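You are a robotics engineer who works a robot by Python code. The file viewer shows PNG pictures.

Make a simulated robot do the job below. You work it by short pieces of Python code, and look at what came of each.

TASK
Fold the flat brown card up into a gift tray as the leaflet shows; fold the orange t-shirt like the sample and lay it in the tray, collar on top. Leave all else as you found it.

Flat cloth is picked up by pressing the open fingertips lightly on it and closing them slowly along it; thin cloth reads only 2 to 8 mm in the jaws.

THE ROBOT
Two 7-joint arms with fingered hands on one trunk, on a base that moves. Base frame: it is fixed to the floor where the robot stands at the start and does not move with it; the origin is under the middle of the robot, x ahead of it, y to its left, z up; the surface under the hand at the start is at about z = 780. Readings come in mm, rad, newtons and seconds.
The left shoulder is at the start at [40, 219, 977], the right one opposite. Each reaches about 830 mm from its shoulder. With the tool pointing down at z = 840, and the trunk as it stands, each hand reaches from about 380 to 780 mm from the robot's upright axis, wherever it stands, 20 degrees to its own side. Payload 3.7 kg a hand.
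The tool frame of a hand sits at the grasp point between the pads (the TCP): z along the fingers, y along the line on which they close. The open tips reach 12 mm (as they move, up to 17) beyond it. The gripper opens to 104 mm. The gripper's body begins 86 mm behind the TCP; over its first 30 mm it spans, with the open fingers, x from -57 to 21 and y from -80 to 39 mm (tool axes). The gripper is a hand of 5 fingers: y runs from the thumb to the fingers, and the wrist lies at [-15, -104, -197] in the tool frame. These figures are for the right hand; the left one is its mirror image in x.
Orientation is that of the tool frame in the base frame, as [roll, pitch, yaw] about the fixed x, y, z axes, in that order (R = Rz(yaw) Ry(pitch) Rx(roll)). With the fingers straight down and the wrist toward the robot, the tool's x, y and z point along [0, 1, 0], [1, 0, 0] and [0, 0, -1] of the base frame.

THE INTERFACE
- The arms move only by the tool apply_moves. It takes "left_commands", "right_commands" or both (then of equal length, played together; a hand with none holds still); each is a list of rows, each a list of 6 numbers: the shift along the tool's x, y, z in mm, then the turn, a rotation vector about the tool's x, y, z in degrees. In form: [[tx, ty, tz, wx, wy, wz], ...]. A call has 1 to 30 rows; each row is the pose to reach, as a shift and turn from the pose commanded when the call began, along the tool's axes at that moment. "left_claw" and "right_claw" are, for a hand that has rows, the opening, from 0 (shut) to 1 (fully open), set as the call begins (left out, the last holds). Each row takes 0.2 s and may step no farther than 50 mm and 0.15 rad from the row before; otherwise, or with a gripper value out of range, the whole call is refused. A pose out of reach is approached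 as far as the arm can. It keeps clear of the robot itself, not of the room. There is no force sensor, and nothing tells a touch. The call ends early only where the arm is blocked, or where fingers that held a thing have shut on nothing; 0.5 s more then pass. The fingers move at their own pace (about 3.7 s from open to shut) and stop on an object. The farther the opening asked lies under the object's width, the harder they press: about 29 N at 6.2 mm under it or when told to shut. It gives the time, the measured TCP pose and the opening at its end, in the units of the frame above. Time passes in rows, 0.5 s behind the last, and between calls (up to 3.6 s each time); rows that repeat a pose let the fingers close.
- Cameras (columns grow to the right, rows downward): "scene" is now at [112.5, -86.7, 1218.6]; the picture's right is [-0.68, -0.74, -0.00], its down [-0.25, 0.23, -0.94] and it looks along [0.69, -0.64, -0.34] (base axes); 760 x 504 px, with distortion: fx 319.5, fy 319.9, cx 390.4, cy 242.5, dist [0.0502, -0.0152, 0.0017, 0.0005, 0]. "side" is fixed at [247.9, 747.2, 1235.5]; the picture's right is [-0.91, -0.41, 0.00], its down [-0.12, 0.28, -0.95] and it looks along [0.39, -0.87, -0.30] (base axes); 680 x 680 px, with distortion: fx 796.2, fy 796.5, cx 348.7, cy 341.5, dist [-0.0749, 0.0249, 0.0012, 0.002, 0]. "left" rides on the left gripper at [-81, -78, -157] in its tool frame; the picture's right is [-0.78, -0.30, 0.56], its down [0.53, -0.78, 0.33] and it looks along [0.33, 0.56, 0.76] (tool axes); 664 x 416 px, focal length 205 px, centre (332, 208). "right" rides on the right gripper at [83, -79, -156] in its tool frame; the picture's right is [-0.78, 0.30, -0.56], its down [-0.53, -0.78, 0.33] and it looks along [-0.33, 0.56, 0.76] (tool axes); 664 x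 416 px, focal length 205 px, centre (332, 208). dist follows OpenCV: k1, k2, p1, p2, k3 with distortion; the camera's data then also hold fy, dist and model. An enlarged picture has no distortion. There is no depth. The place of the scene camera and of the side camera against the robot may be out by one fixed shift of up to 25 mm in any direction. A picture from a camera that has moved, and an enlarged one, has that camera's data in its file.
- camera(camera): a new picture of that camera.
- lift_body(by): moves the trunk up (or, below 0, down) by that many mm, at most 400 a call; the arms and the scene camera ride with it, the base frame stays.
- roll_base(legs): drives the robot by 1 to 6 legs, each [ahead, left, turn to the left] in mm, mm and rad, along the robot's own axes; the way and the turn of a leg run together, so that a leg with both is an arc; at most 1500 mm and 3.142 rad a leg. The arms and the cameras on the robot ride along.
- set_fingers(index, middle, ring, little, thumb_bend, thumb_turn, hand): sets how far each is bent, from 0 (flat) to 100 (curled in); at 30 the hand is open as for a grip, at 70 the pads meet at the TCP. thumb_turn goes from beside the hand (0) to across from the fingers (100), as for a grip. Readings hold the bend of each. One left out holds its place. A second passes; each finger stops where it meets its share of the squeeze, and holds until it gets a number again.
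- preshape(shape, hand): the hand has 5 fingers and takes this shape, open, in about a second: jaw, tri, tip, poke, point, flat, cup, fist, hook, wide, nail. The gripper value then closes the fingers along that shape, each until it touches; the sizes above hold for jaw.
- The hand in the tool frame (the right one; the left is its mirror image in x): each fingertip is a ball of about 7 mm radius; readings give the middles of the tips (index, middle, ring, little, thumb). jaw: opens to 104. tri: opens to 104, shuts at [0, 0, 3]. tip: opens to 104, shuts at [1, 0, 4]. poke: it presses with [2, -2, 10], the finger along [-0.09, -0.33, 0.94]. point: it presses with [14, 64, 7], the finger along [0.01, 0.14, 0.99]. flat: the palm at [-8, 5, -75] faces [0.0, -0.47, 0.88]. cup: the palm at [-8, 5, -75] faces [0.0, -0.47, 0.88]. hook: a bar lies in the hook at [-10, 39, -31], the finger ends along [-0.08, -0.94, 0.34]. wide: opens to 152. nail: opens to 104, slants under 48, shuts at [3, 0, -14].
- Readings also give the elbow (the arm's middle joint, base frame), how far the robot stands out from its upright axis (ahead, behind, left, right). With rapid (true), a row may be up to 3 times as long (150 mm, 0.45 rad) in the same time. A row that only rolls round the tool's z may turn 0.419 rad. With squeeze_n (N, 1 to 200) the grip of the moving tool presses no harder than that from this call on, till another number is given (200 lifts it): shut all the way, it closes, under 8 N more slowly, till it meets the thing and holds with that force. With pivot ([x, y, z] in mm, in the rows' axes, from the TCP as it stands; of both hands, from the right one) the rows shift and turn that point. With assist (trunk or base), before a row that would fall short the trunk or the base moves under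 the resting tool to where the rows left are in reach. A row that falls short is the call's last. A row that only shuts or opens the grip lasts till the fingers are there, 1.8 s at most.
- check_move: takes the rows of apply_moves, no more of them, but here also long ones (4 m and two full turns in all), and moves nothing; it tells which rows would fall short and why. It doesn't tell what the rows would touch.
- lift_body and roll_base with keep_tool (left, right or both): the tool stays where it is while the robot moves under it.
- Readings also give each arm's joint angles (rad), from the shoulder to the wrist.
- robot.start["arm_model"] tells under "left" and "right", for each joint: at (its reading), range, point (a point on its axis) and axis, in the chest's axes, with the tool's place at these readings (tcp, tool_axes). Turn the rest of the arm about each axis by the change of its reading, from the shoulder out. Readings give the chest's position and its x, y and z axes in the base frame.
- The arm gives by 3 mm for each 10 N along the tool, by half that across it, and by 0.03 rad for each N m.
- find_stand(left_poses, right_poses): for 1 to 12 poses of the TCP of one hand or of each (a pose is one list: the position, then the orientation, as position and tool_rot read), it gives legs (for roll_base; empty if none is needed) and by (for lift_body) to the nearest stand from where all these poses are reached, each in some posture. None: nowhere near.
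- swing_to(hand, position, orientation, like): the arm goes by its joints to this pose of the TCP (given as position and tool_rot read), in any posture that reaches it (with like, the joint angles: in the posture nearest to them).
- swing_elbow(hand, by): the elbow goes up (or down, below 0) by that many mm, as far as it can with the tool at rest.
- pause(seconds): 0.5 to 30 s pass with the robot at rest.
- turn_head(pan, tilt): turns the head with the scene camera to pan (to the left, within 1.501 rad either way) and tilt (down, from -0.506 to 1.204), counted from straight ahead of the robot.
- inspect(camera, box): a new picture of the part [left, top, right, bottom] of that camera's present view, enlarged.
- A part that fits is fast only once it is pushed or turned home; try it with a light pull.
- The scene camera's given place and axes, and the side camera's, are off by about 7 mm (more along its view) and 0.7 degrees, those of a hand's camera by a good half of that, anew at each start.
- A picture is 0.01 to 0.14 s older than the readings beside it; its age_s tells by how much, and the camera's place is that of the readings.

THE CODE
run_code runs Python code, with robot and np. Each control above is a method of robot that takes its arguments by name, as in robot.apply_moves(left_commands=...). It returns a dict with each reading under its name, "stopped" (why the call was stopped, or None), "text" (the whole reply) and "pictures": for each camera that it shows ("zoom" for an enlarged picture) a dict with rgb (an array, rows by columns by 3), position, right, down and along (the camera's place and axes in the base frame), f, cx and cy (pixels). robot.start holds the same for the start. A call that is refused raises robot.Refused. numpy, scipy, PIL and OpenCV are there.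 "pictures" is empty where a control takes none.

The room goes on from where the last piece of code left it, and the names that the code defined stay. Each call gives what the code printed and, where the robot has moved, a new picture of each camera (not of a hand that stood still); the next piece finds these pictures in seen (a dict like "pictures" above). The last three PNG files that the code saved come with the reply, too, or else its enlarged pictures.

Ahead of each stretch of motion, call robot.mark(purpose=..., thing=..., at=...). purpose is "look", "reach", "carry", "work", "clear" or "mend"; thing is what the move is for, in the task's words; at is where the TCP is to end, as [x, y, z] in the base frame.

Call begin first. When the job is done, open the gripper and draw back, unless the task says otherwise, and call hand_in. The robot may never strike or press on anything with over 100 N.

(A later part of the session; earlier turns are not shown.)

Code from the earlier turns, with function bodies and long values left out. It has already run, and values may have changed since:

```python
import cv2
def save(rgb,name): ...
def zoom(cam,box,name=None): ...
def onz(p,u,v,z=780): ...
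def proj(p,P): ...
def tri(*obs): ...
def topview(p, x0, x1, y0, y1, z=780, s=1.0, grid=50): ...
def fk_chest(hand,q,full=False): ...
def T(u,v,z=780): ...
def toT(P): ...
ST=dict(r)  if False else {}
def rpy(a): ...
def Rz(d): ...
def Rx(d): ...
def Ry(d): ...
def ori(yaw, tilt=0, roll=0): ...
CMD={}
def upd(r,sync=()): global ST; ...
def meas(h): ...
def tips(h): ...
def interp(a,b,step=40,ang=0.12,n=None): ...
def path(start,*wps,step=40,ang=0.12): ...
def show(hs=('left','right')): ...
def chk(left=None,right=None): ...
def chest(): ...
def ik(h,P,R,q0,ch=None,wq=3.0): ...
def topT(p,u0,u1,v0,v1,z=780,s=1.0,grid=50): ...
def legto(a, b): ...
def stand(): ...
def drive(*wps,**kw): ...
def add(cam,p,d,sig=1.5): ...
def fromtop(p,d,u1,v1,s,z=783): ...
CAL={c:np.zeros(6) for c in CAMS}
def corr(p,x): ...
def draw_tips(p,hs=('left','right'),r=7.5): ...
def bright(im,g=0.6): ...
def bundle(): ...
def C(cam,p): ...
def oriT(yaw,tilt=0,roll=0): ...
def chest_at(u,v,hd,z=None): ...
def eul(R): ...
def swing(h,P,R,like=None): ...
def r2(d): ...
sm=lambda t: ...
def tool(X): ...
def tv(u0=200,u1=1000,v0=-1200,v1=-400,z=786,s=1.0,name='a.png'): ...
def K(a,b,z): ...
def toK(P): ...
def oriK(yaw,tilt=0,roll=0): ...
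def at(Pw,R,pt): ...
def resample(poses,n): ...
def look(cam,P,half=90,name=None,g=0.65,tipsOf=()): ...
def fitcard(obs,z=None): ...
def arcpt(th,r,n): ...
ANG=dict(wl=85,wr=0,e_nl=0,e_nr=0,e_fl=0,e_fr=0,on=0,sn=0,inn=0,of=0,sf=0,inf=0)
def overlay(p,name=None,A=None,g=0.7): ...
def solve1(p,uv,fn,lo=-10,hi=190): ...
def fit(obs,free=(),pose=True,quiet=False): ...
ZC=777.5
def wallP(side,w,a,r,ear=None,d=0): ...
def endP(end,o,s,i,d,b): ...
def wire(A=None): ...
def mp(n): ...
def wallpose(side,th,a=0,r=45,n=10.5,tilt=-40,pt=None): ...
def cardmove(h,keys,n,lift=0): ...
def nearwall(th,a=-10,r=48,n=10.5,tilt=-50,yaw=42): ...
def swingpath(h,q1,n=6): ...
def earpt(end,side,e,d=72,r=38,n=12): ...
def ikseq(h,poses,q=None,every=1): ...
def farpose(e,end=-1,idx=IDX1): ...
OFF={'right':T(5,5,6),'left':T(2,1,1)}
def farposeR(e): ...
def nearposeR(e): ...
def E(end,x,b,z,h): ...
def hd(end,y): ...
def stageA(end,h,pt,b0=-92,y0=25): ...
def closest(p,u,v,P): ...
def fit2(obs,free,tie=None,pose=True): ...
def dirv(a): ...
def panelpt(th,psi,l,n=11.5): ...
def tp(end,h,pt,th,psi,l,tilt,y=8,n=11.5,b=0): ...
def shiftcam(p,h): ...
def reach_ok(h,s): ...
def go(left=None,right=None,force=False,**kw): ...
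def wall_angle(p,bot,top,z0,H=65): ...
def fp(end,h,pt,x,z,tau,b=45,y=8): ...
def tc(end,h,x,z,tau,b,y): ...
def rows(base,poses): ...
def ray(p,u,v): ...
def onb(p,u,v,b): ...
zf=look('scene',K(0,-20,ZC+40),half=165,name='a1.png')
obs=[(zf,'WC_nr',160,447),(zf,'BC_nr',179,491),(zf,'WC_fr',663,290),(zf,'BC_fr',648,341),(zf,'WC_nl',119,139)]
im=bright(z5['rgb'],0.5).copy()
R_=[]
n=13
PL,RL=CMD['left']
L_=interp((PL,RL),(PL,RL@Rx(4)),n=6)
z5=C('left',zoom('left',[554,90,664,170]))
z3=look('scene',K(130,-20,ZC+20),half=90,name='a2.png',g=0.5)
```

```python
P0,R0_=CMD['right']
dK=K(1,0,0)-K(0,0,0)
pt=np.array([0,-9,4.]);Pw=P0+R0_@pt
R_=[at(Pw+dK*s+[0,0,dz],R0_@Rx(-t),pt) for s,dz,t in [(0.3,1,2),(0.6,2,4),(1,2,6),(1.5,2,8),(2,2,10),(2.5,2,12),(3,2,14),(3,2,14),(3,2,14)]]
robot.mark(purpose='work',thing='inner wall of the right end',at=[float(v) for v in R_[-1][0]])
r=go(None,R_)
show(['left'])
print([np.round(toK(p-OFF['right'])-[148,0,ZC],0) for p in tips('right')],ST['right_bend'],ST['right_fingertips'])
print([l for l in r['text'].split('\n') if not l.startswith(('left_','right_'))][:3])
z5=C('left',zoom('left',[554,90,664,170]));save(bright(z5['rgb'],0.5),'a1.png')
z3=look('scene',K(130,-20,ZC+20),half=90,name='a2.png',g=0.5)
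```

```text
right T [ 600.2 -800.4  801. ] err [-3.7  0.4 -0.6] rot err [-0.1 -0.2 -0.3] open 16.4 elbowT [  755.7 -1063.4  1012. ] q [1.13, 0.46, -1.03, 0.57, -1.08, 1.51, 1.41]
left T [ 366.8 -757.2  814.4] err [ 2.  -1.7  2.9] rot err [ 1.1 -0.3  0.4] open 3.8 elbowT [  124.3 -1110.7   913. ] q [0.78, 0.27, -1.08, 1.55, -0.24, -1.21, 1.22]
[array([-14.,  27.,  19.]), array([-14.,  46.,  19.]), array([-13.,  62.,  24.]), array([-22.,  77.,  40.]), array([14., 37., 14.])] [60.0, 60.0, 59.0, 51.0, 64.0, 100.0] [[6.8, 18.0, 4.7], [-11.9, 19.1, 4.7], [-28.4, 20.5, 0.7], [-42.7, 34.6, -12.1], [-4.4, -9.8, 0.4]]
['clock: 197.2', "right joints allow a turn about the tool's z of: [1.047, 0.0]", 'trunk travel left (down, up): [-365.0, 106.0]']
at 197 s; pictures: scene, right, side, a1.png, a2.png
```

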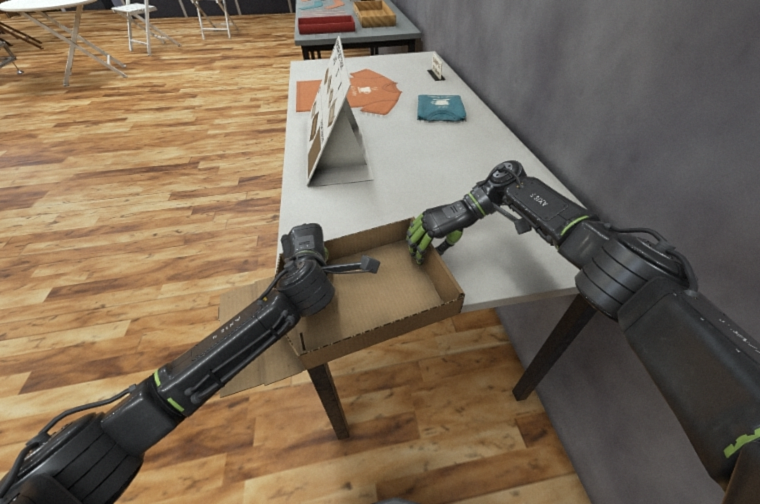

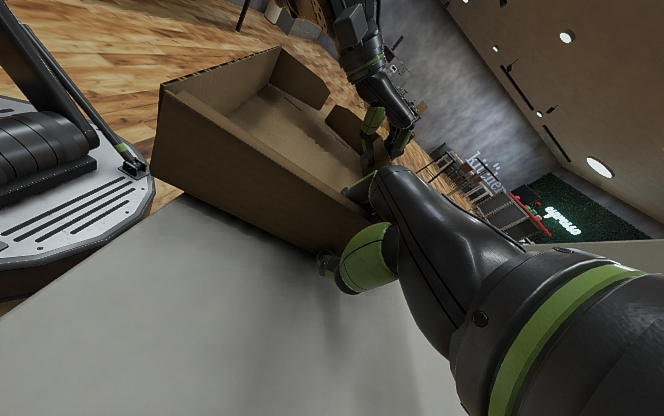

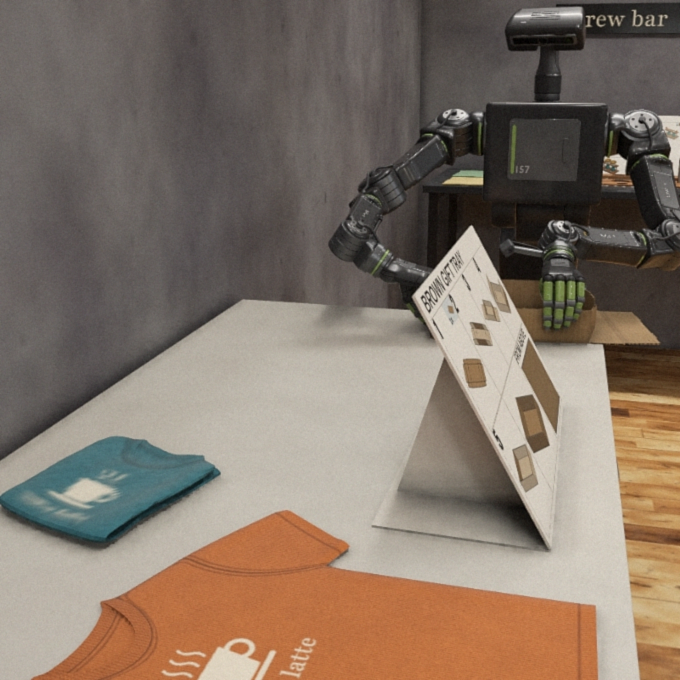

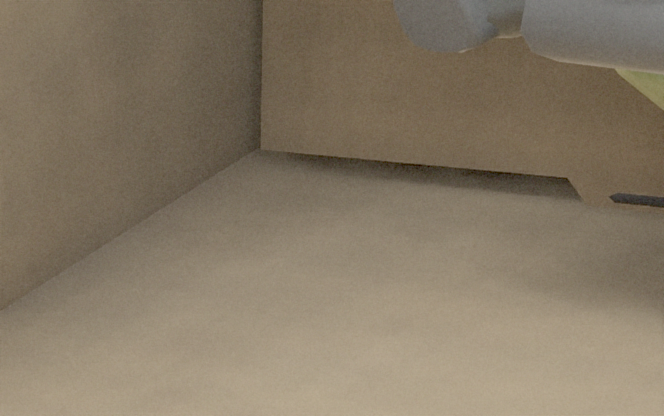

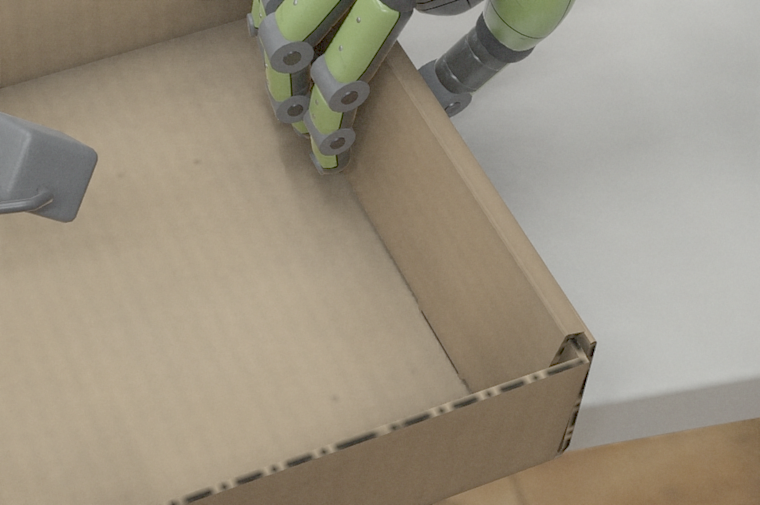

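```python
r=upd(robot.set_fingers(index=69,middle=69,ring=68,hand='right'))
show()
print([np.round(toK(p-OFF['right'])-[148,0,ZC],0) for p in tips('right')],ST['right_bend'],ST['right_fingertips'])
print([l for l in r['text'].split('\n') if not l.startswith(('left_','right_'))][:3])
z5=C('left',zoom('left',[554,90,664,170]));save(bright(z5['rgb'],0.5),'a1.png')
z3=look('scene',K(130,-20,ZC+20),half=90,name='a2.png',g=0.5)
```

```text
left T [ 366.9 -757.3  814.1] err [ 2.2 -1.8  2.6] rot err [ 1.2 -0.3  0.4] open 3.6 elbowT [  124.3 -1110.7   913. ] q [0.78, 0.27, -1.08, 1.55, -0.24, -1.21, 1.22]
right T [ 600.  -800.3  801.4] err [-3.9  0.5 -0.2] rot err [-0.3 -0.4 -0.4] open 14.5 elbowT [  756.9 -1063.5  1012.1] q [1.13, 0.47, -1.03, 0.57, -1.07, 1.51, 1.41]
[array([-14.,  27.,  18.]), array([-14.,  45.,  18.]), array([-14.,  62.,  22.]), array([-22.,  77.,  41.]), array([14., 37., 13.])] [60.0, 59.0, 59.0, 51.0, 65.0, 100.0] [[6.9, 17.1, 6.1], [-10.8, 17.9, 6.7], [-28.2, 19.9, 2.8], [-42.7, 34.6, -12.1], [-4.0, -10.2, 1.2]]
['clock: 198.1', 'trunk travel left (down, up): [-365.0, 106.0]', 'robot x, y, heading: [635.9, -1287.3, 1.747]']
at 198 s; pictures: scene, side, a1.png, a2.png
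```

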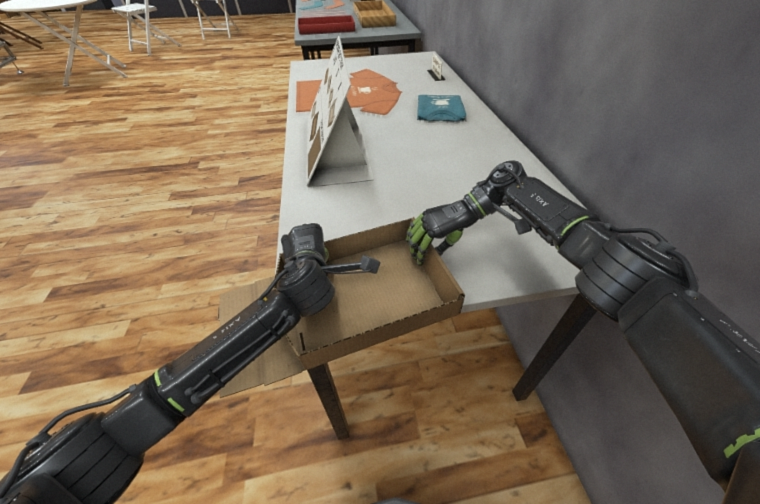

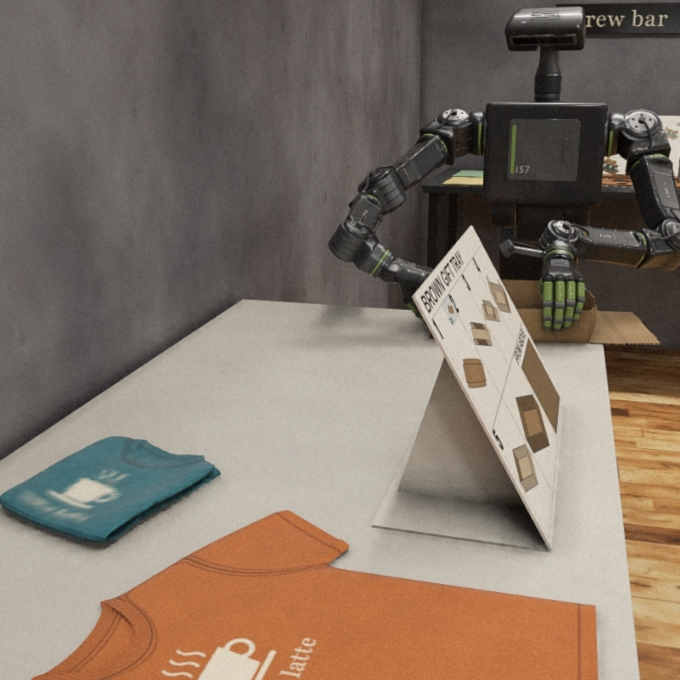

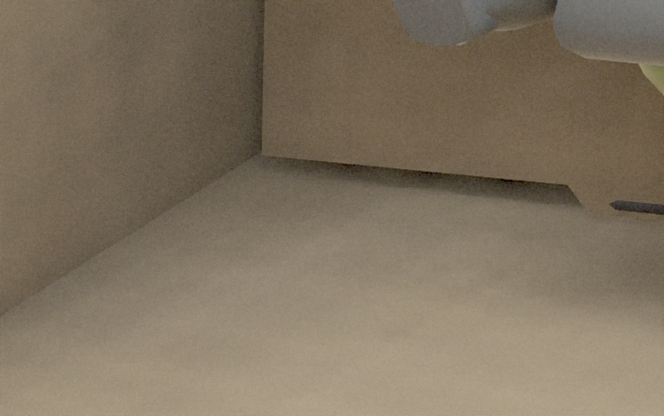

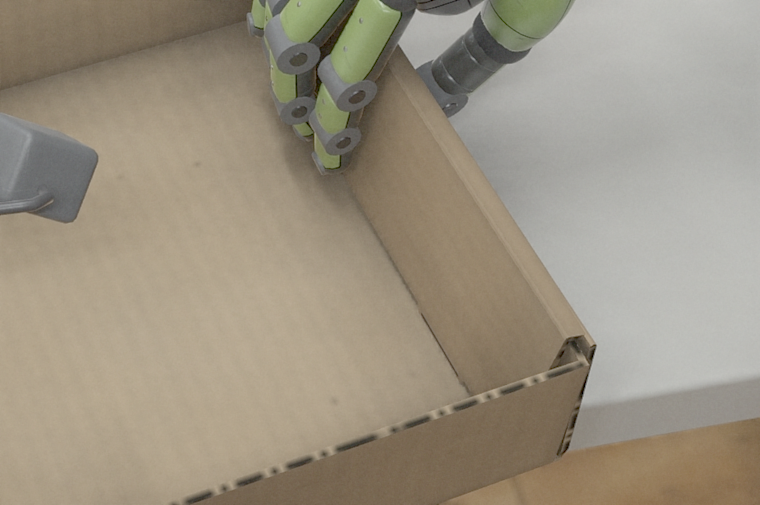

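```python
P0,R0_=CMD['right']
dK=K(1,0,0)-K(0,0,0)
pt=np.array([0,-9,2.]);Pw=P0+R0_@pt
R_=[at(Pw+dK*s+[0,0,dz],R0_@Rx(-t),pt) for s,dz,t in [(0,0.4,2),(0,0.8,4),(0,1,6),(0,1,8),(0,1,9),(0,1,9),(0,1,9)]]
ok=reach_ok('right',R_);print(ok)
if ok:
    robot.mark(purpose='work',thing='inner wall of the right end',at=[float(v) for v in R_[-1][0]])
    r=go(None,R_)
    show(['left'])
    print([np.round(toK(p-OFF['right'])-[148,0,ZC],0) for p in tips('right')],ST['right_bend'],ST['right_fingertips'])
    print([l for l in r['text'].split('\n') if not l.startswith(('left_','right_'))][:3])
    z5=C('left',zoom('left',[554,90,664,170]));save(bright(z5['rgb'],0.5),'a1.png')
    z3=look('scene',K(130,-20,ZC+20),half=90,name='a2.png',g=0.5)
```

```text
True
right T [ 601.1 -799.1  802.2] err [-3.7  1.7 -1.6] rot err [ 1.5  0.2 -0.3] open 16.0 elbowT [  714.7 -1043.3  1024. ] q [1.19, 0.32, -0.99, 0.18, -1.02, 1.66, 1.2]
left T [ 368.8 -758.   814.8] err [ 4.  -2.4  3.3] rot err [ 1.1 -0.4  0.4] open 3.8 elbowT [  125.5 -1110.9   913. ] q [0.78, 0.26, -1.08, 1.55, -0.24, -1.21, 1.22]
[array([-12.,  28.,  20.]), array([-12.,  47.,  21.]), array([-12.,  63.,  24.]), array([-18.,  78.,  45.]), array([16., 38., 13.])] [61.0, 60.0, 60.0, 51.0, 64.0, 100.0] [[6.9, 16.0, 6.3], [-11.5, 17.4, 6.3], [-28.0, 18.8, 4.0], [-42.7, 34.6, -12.1], [-4.5, -11.8, 0.9]]
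['clock: 199.8', "right joints allow a turn about the tool's z of: [0.0, 0.0]", 'trunk travel left (down, up): [-365.0, 106.0]']
at 200 s; pictures: scene, right, side, a1.png, a2.png
```

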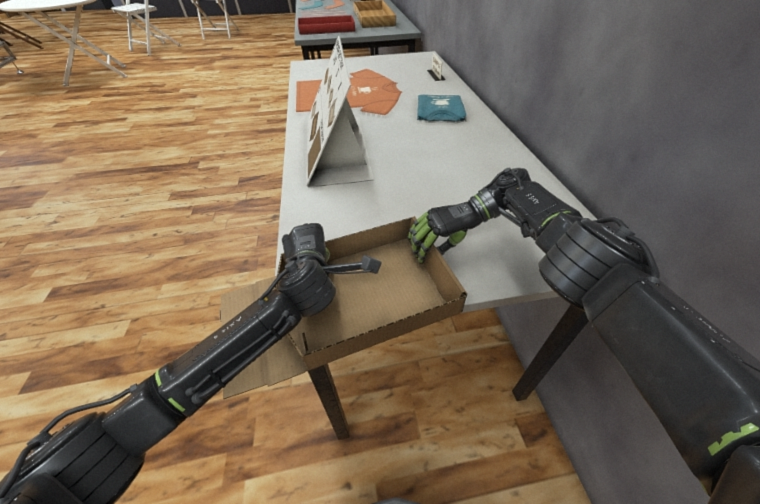

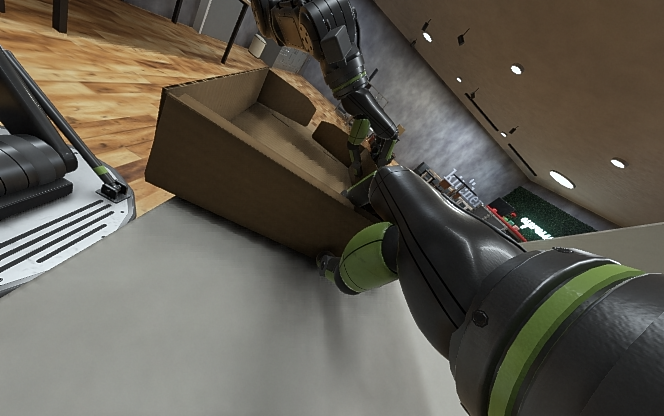

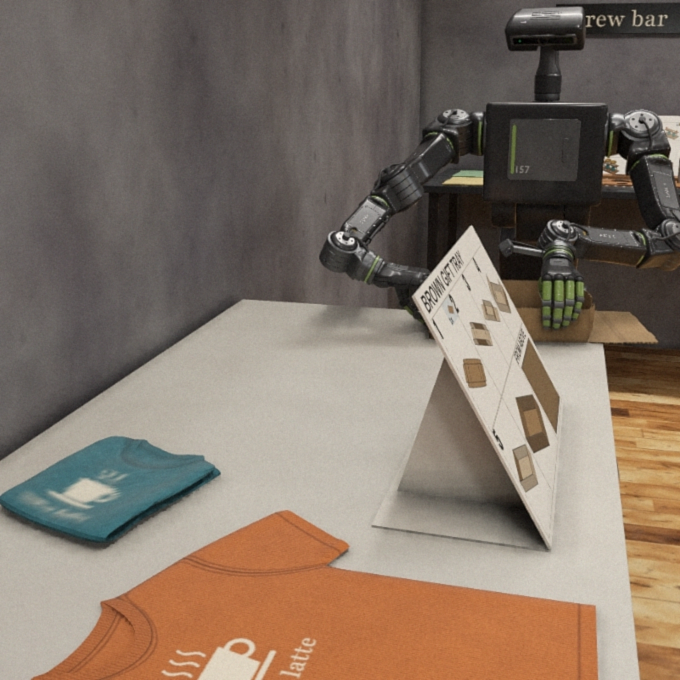

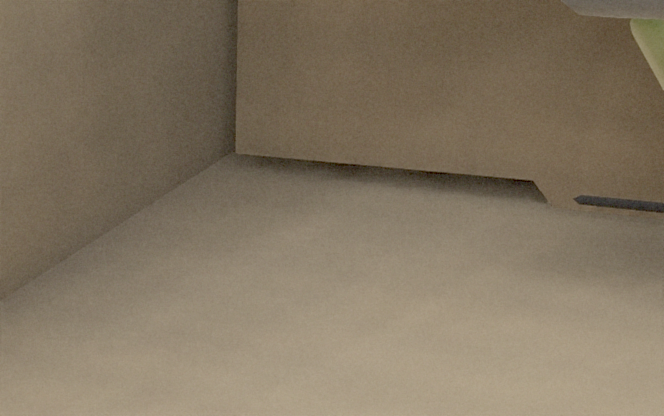

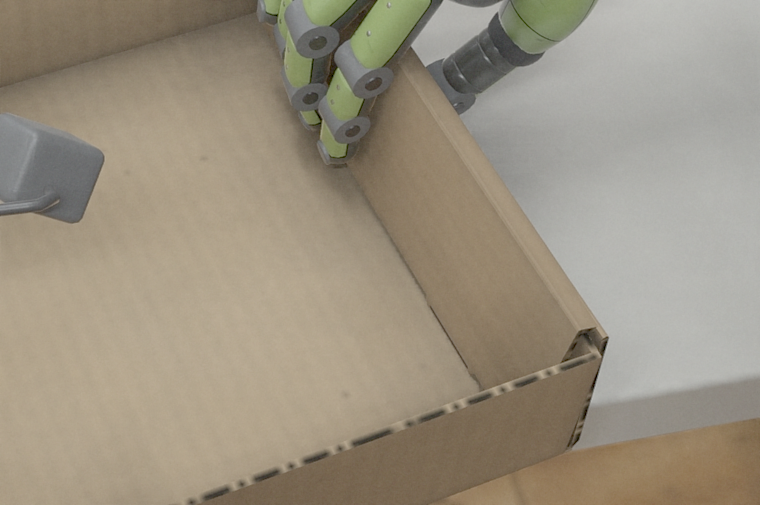

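```python
zf=look('scene',K(0,-20,ZC+40),half=165,name='a1.png')
p=C('scene',robot.camera(camera='scene')['pictures']['scene']);u,v=proj(p,K(143,-85,ZC+30))[0]
z3=C('scene',zoom('scene',[int(u-42),int(v-28),int(u+42),int(v+28)]));save(bright(z3['rgb'],0.5),'a2.png')
z4=look('right',K(150,-50,ZC+20),half=70,name='a3.png',g=0.4)
```

```text
at 200 s; pictures: a1.png, a2.png, a3.png
```

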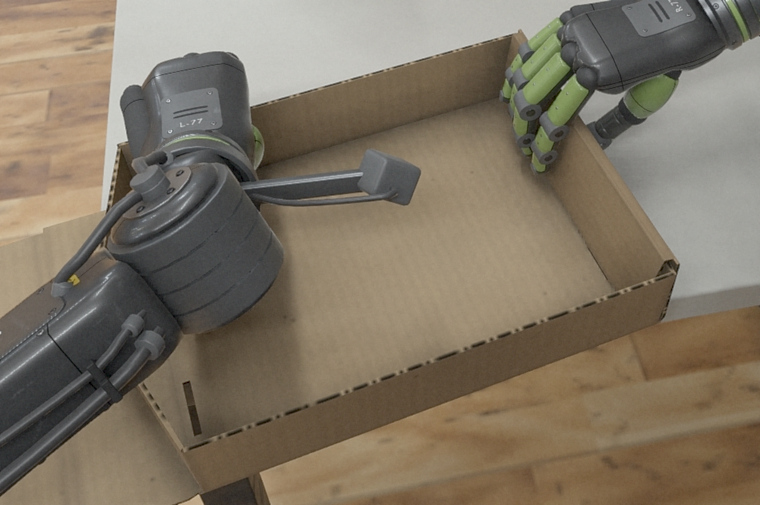

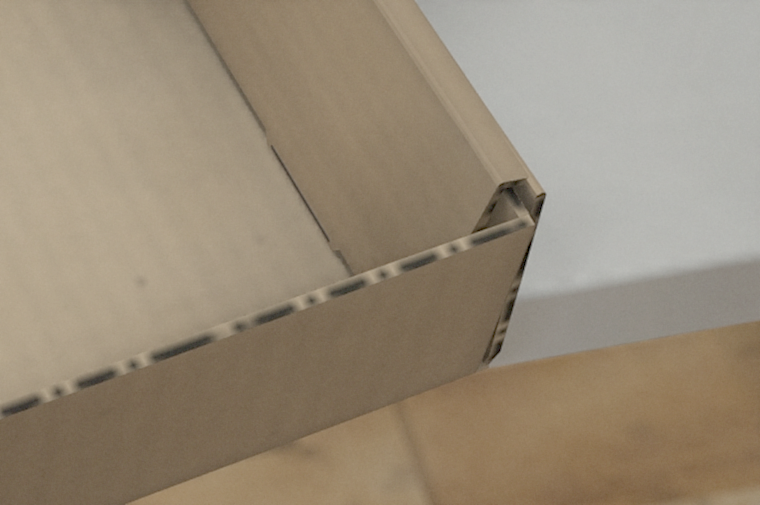

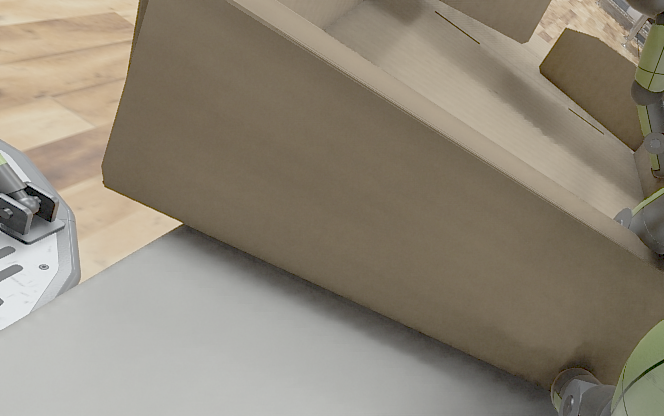

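```python
obs=[(zf,'WC_nr',184,451),(zf,'BC_nr',202,495),(zf,'WC_fr',675,273),(zf,'BC_fr',661,321),(zf,'WC_nl',119,146),(zf,'S_nr',192,408),(zf,'WC_fl',516,34),(z3,'WC_fr',533,222),(z3,'BC_fr',486,366)]
fit2(obs,['wl','wr'])
def kz(p,u,v,z): return np.round(toK(onz(p,u,v,ZC+z))-[148,0,ZC],1)
print('bead near',kz(z3,272,146,2),kz(z3,329,240,2))
print('left slot',kz(zf,187,382,1.5)+[296,0,0],kz(zf,197,434,1.5)+[296,0,0],kz(zf,183,383,1.5)+[296,0,0],kz(zf,190,381,1.5)+[296,0,0])
print('strip',onb(z3,526,179,-106),onb(z3,500,184,-106),'panel edge',onb(z3,472,232,-106),'outer top',onb(z3,542,195,-113.5),'outer bottom',onb(z3,497,358,-113.5))
print([np.round(toK(p-OFF['right'])-[148,0,ZC],0) for p in tips('right')])
ANG['of']=88;ANG['sf']=ANG['inf']=86
overlay(z3,'a1.png',g=0.5)
```

```text
card [ 455.8 -855.3] 10.7 {'wl': 91.4, 'wr': 83.8} res [0.3 2.1 1.3 3.3 1.4 1.6 1.2 1.  2.6]
bead near [-13.6 -45.5   2. ] [-13.9 -73.5   2. ]
left slot [  4.2 -42.2   1.5] [  3.  -78.4   1.5] [  1.8 -42.    1.5] [  6.1 -42.2   1.5]
strip [   7.5 -106.    56.1] [   1.  -106.    57.8] panel edge [  -3.  -106.    42.9] outer top [   5.7 -113.5   61.2] outer bottom [   6.  -113.5    0.2]
[array([-18.,  17.,  20.]), array([-17.,  36.,  21.]), array([-16.,  52.,  24.]), array([-21.,  67.,  45.]), array([11., 26., 13.])]
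at 200 s; pictures: a1.png
```

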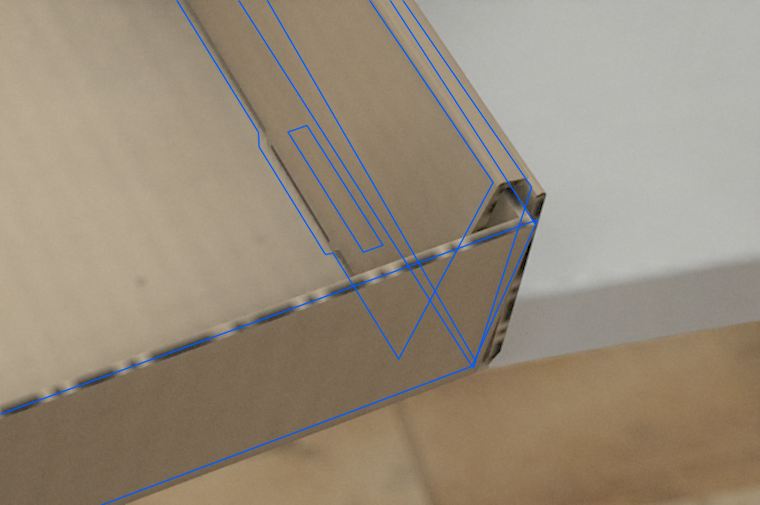

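```python
r=upd(robot.set_fingers(thumb_bend=80,hand='right'))
show()
print([np.round(toK(p-OFF['right'])-[148,0,ZC],0) for p in tips('right')],ST['right_bend'],ST['right_fingertips'])
print([l for l in r['text'].split('\n') if not l.startswith(('left_','right_'))][:3])
z5=C('left',zoom('left',[554,90,664,170]));save(bright(z5['rgb'],0.5),'a1.png')
z3=look('scene',K(130,-20,ZC+20),half=90,name='a2.png',g=0.5)
```

```text
left T [ 368.3 -757.9  814.8] err [ 3.5 -2.3  3.3] rot err [ 1.1 -0.4  0.4] open 3.8 elbowT [  124.1 -1110.9   912.9] q [0.78, 0.27, -1.08, 1.55, -0.24, -1.21, 1.22]
right T [ 601.  -799.5  802.5] err [-3.8  1.3 -1.3] rot err [ 1.2  0.1 -0.2] open 15.8 elbowT [  719.2 -1046.1  1021. ] q [1.18, 0.34, -0.99, 0.22, -1.01, 1.66, 1.22]
[array([-18.,  17.,  21.]), array([-17.,  35.,  19.]), array([-16.,  52.,  24.]), array([-21.,  67.,  45.]), array([10., 27., 11.])] [61.0, 60.0, 59.0, 51.0, 67.0, 100.0] [[6.9, 16.0, 6.3], [-11.0, 16.3, 8.6], [-28.0, 18.8, 4.0], [-42.7, 34.6, -12.1], [-6.1, -12.2, 2.6]]
['clock: 200.8', 'trunk travel left (down, up): [-365.0, 106.0]', 'robot x, y, heading: [635.9, -1287.3, 1.747]']
at 201 s; pictures: scene, side, a1.png, a2.png
```

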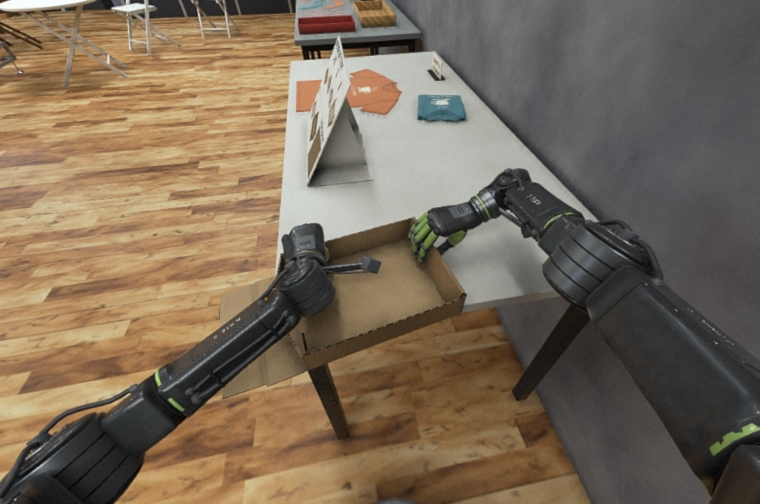

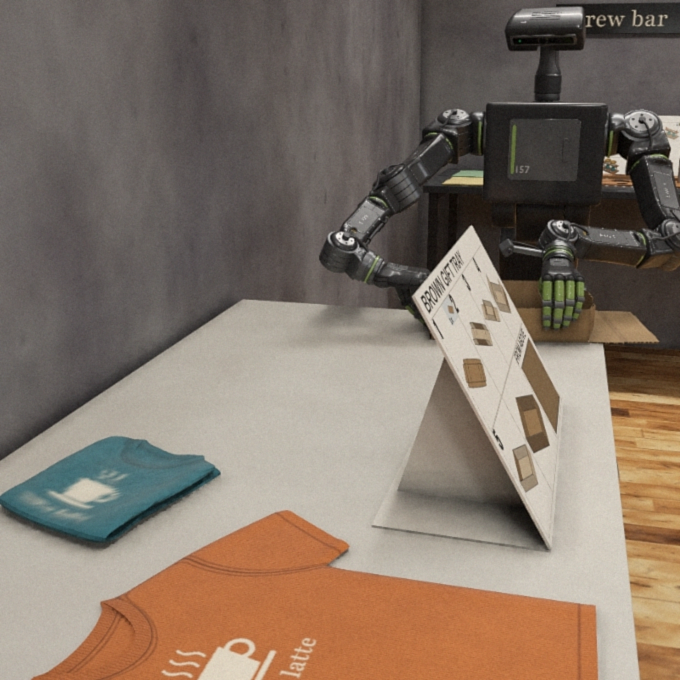

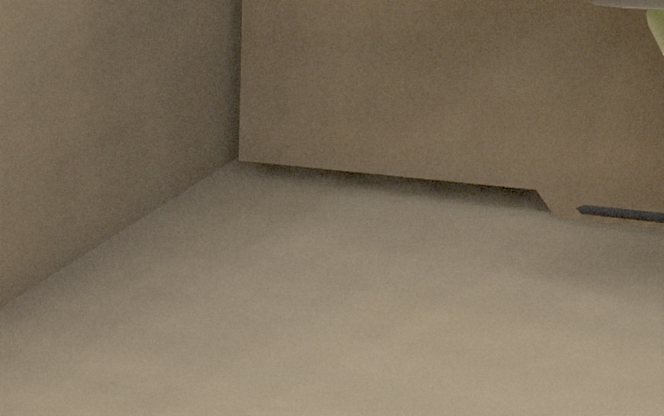

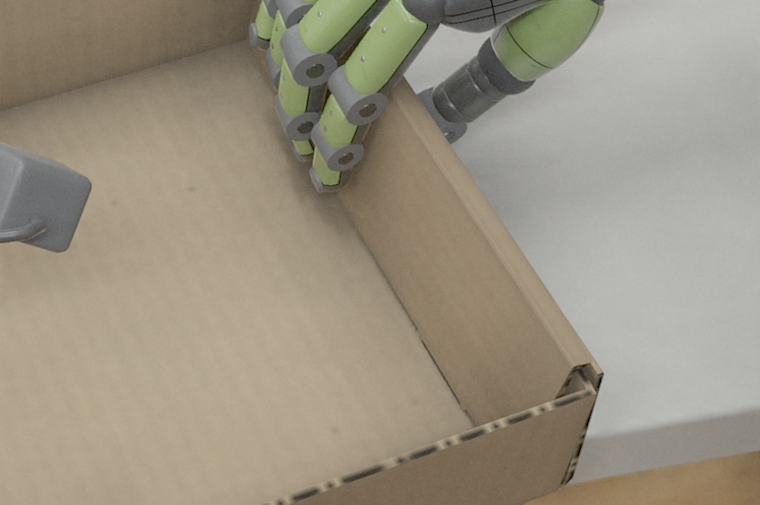

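```python
z4=look('right',K(147,15,ZC+68),half=25,name='a1.png',g=0.45)
p=C('scene',robot.camera(camera='scene')['pictures']['scene']);u,v=proj(p,K(140,25,ZC+60))[0]
z3=C('scene',zoom('scene',[int(u-48),int(v-32),int(u+48),int(v+32)]));save(bright(z3['rgb'],0.5),'a2.png')
z6=look('side',K(140,25,ZC+60),half=90,name='a3.png',g=0.6)
```

```text
at 201 s; pictures: a1.png, a2.png, a3.png
```

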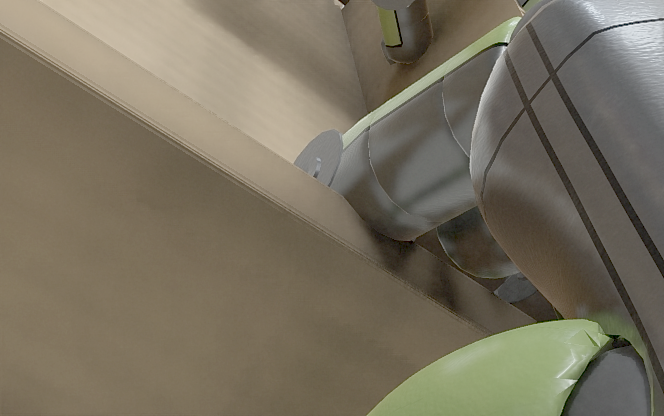

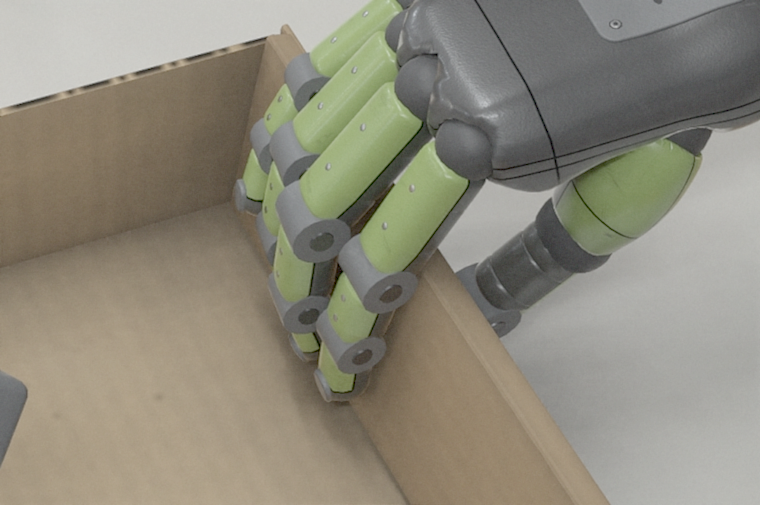

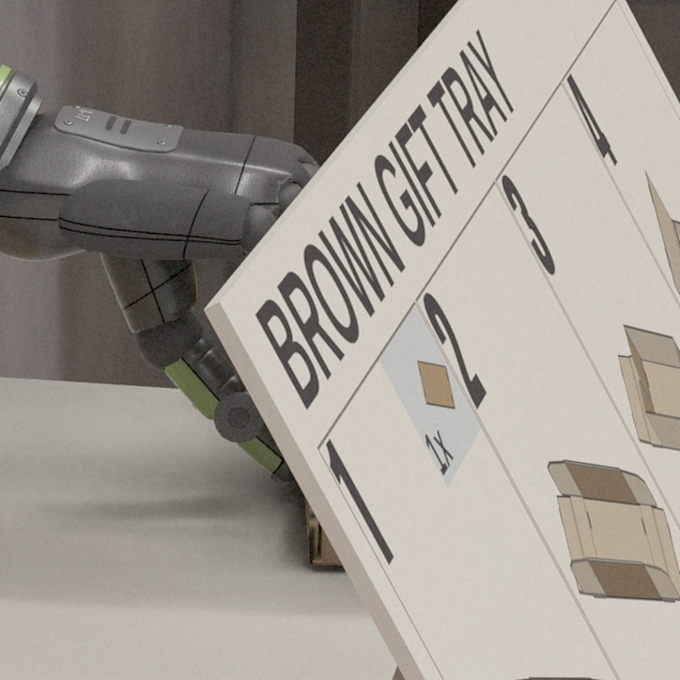

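```python
Pm,Rm=meas('right');P0,R0_=CMD['right']
tipc=P0+R0_@np.array([6.9,16,6.3]);print(toK(tipc-OFF['right'])-[148,0,ZC])
tipe=E(1,-16.5,24,17,'right');Re=oriK(hd(1,2),3)
R_=[]
n=9
for i,(P,R) in enumerate(interp((tipc,R0_),(tipe,Re),n=n),1):
    f=min(1,i/3);R_.append(at(P,R,np.array([6.5,16+4*f,6.3-2.3*f])))
robot.mark(purpose='work',thing='inner wall of the right end',at=[float(v) for v in R_[-1][0]])
r=go(None,R_,rc=0.25)
show(['left'])
print([np.round(toK(p-OFF['right'])-[148,0,ZC],0) for p in tips('right')],ST['right_bend'],ST['right_fingertips'])
z5=C('left',zoom('left',[554,90,664,170]));save(bright(z5['rgb'],0.5),'a1.png')
z3=look('scene',K(130,-20,ZC+20),half=90,name='a2.png',g=0.5)
```

```text
[-14.4  14.9  22.3]
right T [ 600.4 -792.7  807. ] err [-2.7 -1.7  1.5] rot err [-0.1  0.   0.1] open 26.7 elbowT [  753.6 -1051.9  1039.9] q [1.24, 0.46, -1.22, 0.77, -1.32, 1.43, 1.64]
left T [ 364.6 -757.2  813.2] err [-0.1 -1.6  1.7] rot err [ 1.3 -0.1  0.1] open 4.0 elbowT [  123.4 -1110.7   913.1] q [0.77, 0.27, -1.08, 1.54, -0.24, -1.21, 1.22]
[array([-18.,  23.,  18.]), array([-19.,  41.,  19.]), array([-19.,  56.,  23.]), array([-22.,  72.,  34.]), array([22., 28., 21.])] [61.0, 60.0, 61.0, 60.0, 60.0, 100.0] [[6.1, 19.0, 4.1], [-11.5, 19.7, 3.9], [-27.1, 20.1, -0.2], [-42.4, 23.3, -11.5], [-0.2, -21.5, 3.3]]
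at 203 s; pictures: scene, right, left, side, a1.png, a2.png
```

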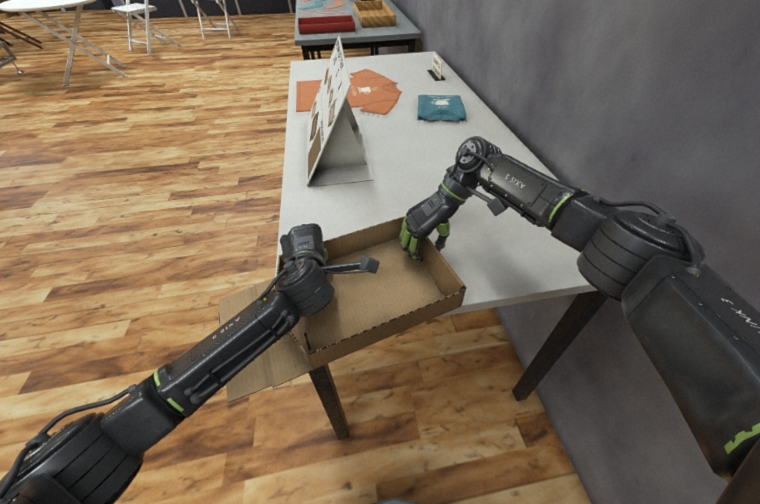

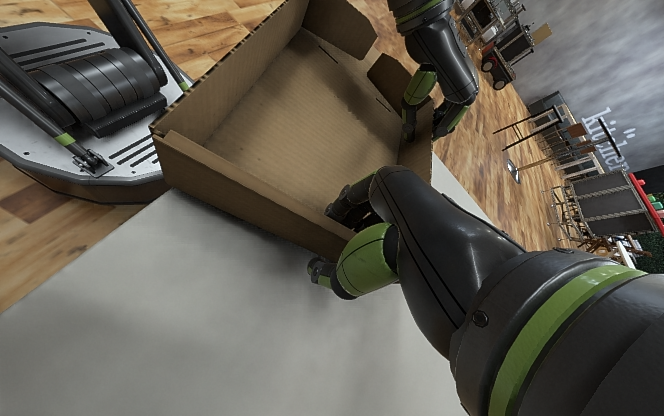

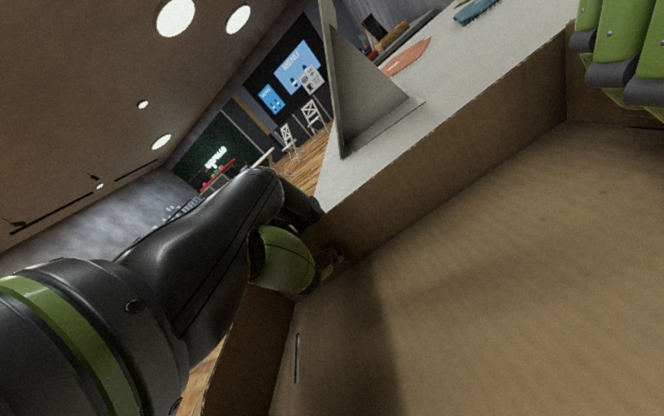

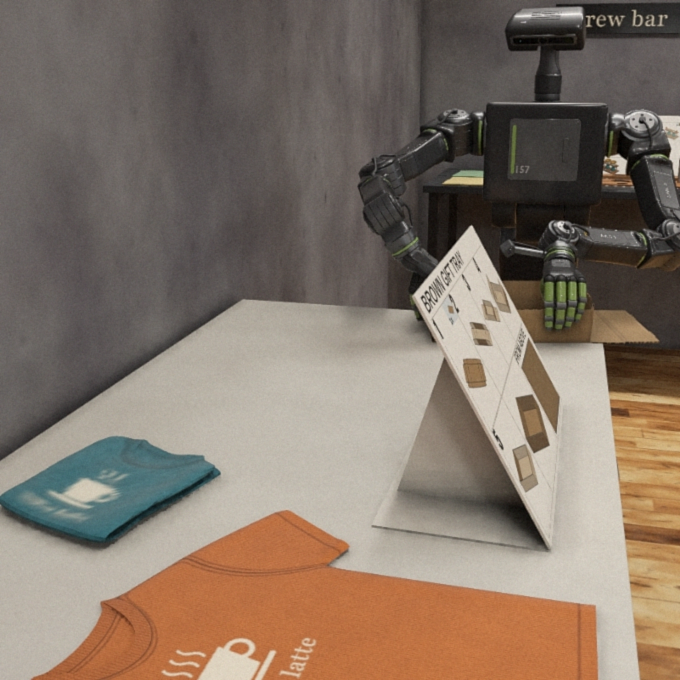

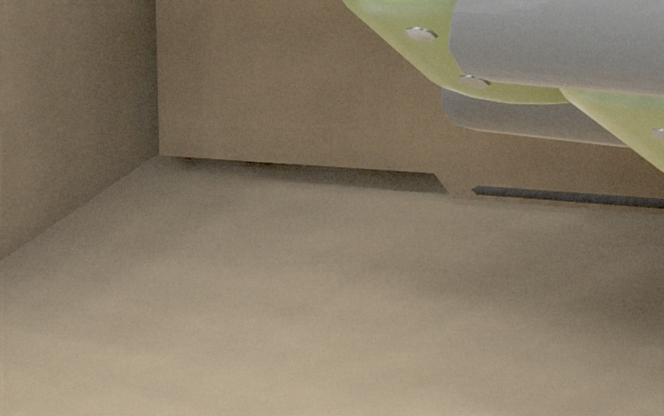

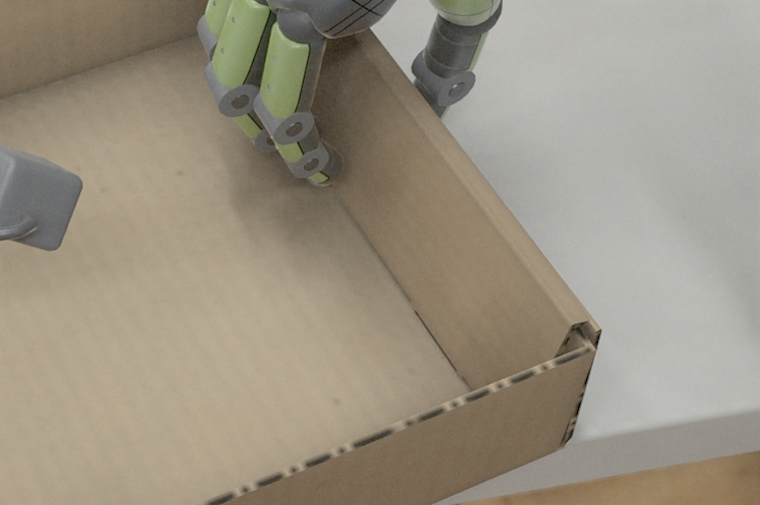

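```python
robot.mark(purpose='work',thing='inner wall of the right end',at=[float(v) for v in CMD['right'][0]])
r=upd(robot.set_fingers(index=70,middle=70,ring=69,little=52,thumb_bend=74,hand='right'))
show()
print([np.round(toK(p-OFF['right'])-[148,0,ZC],0) for p in tips('right')],ST['right_bend'],ST['right_fingertips'])
P0,R0_=CMD['right']
pt=np.array([0,-11,3.]);Pw=P0+R0_@pt
R_=[at(Pw+[0,0,dz],R0_@Rx(-t),pt) for dz,t in [(0.7,2),(1.4,4),(2,6),(2,8),(2,10),(2,12),(2,14),(2,14),(2,14)]]
r=go(None,R_)
show(['left'])
print([np.round(toK(p-OFF['right'])-[148,0,ZC],0) for p in tips('right')],ST['right_bend'],ST['right_fingertips'])
print([l for l in r['text'].split('\n') if not l.startswith(('left_','right_'))][:3])
z5=C('left',zoom('left',[554,90,664,170]));save(bright(z5['rgb'],0.5),'a1.png')
z3=look('scene',K(130,-20,ZC+20),half=90,name='a2.png',g=0.5)
```

```text
left T [ 364.7 -757.5  813.1] err [-0.1 -1.9  1.6] rot err [ 1.3 -0.1  0.1] open 3.6 elbowT [  124.4 -1110.9   913. ] q [0.78, 0.27, -1.08, 1.54, -0.24, -1.21, 1.22]
right T [ 600.1 -792.5  810.4] err [-3.  -1.6  4.9] rot err [-0.4 -0.4 -0.5] open 11.5 elbowT [  752.7 -1051.8  1041.9] q [1.25, 0.46, -1.22, 0.77, -1.31, 1.44, 1.62]
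[array([-15.,  21.,  19.]), array([-18.,  41.,  19.]), array([-16.,  61.,  22.]), array([-32.,  73.,  38.]), array([10., 28., 23.])] [60.0, 60.0, 60.0, 52.0, 72.0, 100.0] [[7.9, 15.8, 6.8], [-11.9, 18.5, 7.1], [-31.3, 17.0, 4.4], [-43.5, 32.8, -12.1], [0.4, -9.7, 4.3]]
right T [ 603.3 -792.6  810.4] err [-0.8 -1.8  0.2] rot err [ 0.3  0.2 -0.2] open 6.1 elbowT [  738.9 -1048.3  1034.1] q [1.22, 0.41, -1.12, 0.52, -1.17, 1.55, 1.42]
left T [ 363.3 -756.7  814.4] err [-1.5 -1.2  2.9] rot err [ 1.2 -0.1  0.1] open 3.6 elbowT [  123.4 -1110.4   912.9] q [0.78, 0.27, -1.08, 1.55, -0.24, -1.22, 1.22]
[array([-13.,  22.,  23.]), array([-13.,  39.,  24.]), array([-14.,  59.,  26.]), array([-25.,  73.,  45.]), array([ 7., 27., 23.])] [61.0, 61.0, 60.0, 52.0, 72.0, 100.0] [[6.8, 14.7, 6.4], [-10.7, 15.7, 6.2], [-29.9, 17.5, 4.3], [-43.5, 32.8, -12.1], [1.1, -4.7, 2.9]]
['clock: 206.0', "right joints allow a turn about the tool's z of: [1.047, 0.0]", 'trunk travel left (down, up): [-365.0, 106.0]']
at 206 s; pictures: scene, right, side, a1.png, a2.png
```

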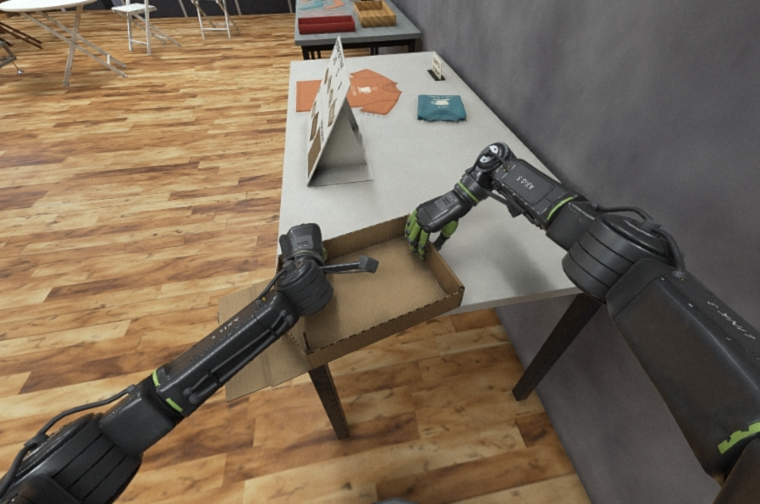

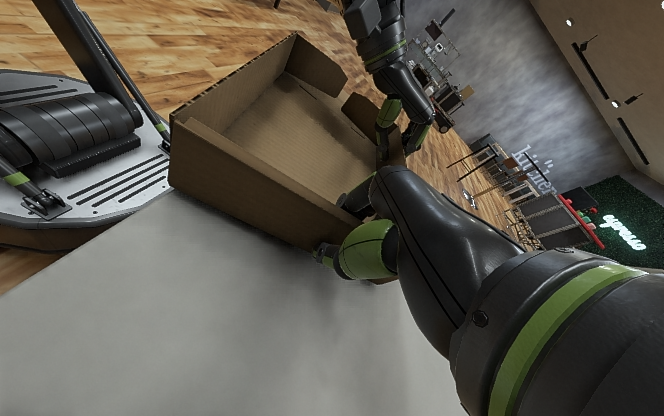

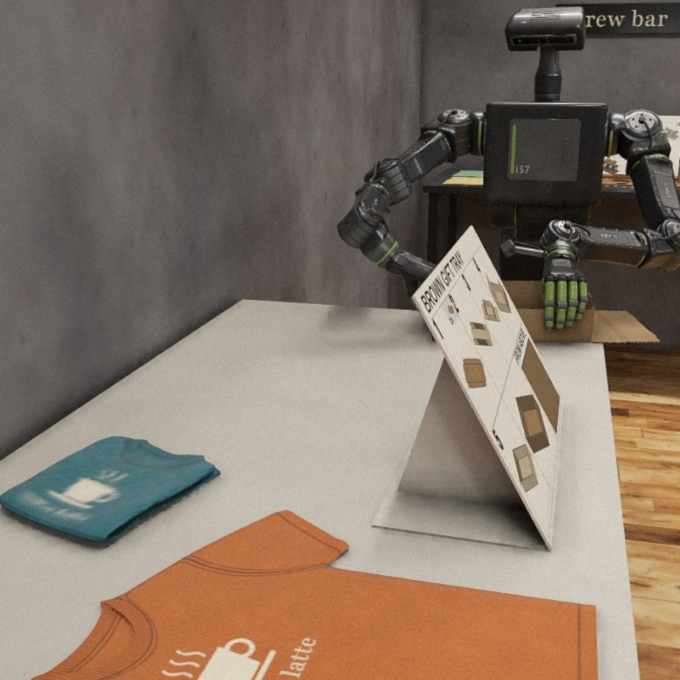

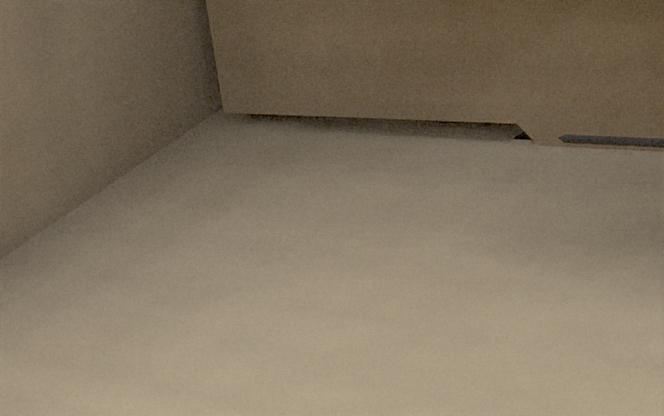

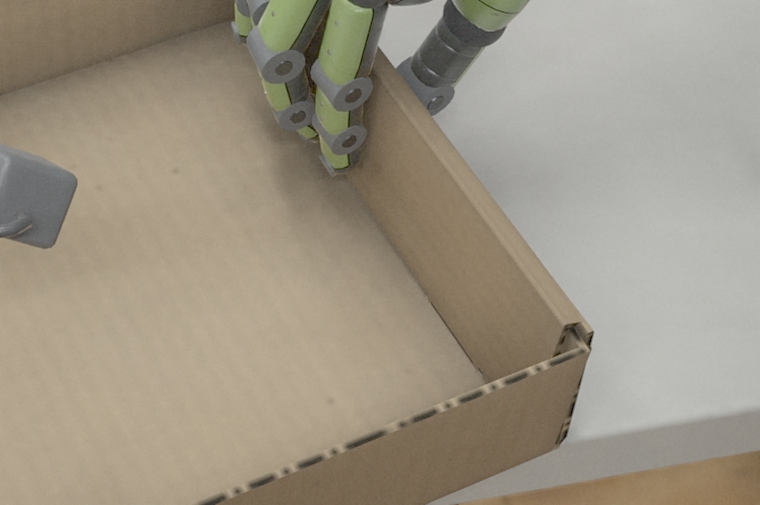

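```python
P0,R0_=CMD['right']
pt=np.array([0,-5,3.]);Pw=P0+R0_@pt
R_=[at(Pw+[0,0,dz],R0_@Rx(t),pt) for dz,t in [(-2,2),(-4,4),(-6,6),(-8,8),(-9,10),(-9,10)]]
robot.mark(purpose='work',thing='tabs of the right end into their slots',at=[float(v) for v in R_[-1][0]])
r=go(None,R_)
show(['left'])
print([np.round(toK(p-OFF['right'])-[148,0,ZC],0) for p in tips('right')],ST['right_bend'],ST['right_fingertips'])
print([l for l in r['text'].split('\n') if not l.startswith(('left_','right_'))])
z5=C('left',zoom('left',[554,90,664,170]));save(bright(z5['rgb'],0.5),'a1.png')
z3=look('scene',K(130,-20,ZC+20),half=90,name='a2.png',g=0.5)
```

```text
right T [ 601.3 -792.2  808.3] err [-2.1 -1.3  7.9] rot err [-0.3 -0.4 -0.3] open 5.7 elbowT [  749.8 -1051.2  1038. ] q [1.23, 0.45, -1.19, 0.7, -1.27, 1.46, 1.56]
left T [ 362.6 -757.   813.3] err [-2.1 -1.5  1.8] rot err [ 1.3 -0.   0. ] open 3.6 elbowT [  123.4 -1110.4   912.9] q [0.77, 0.27, -1.08, 1.54, -0.24, -1.21, 1.22]
[array([-13.,  23.,  18.]), array([-13.,  40.,  19.]), array([-14.,  59.,  21.]), array([-30.,  73.,  38.]), array([ 7., 27., 22.])] [62.0, 62.0, 61.0, 52.0, 72.0, 100.0] [[6.2, 14.3, 6.6], [-11.0, 15.0, 6.2], [-29.7, 16.0, 4.3], [-43.5, 32.8, -12.1], [1.3, -5.7, 3.0]]
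['clock: 207.3', "right joints allow a turn about the tool's z of: [1.047, -0.175]", 'trunk travel left (down, up): [-365.0, 106.0]', 'robot x, y, heading: [635.9, -1287.3, 1.747]', 'stands out: [650.0, 360.0, 360.0, 410.0]', 'chest position: [632.8, -1284.8, 1127.5]', 'chest axes: [[-0.1704, 0.9854, -0.0013], [-0.9854, -0.1704, 0.0002], [0.0, 0.0014, 1.0]]', 'head pan, tilt: [-0.199, 0.798]']
at 207 s; pictures: scene, right, side, a1.png, a2.png
```

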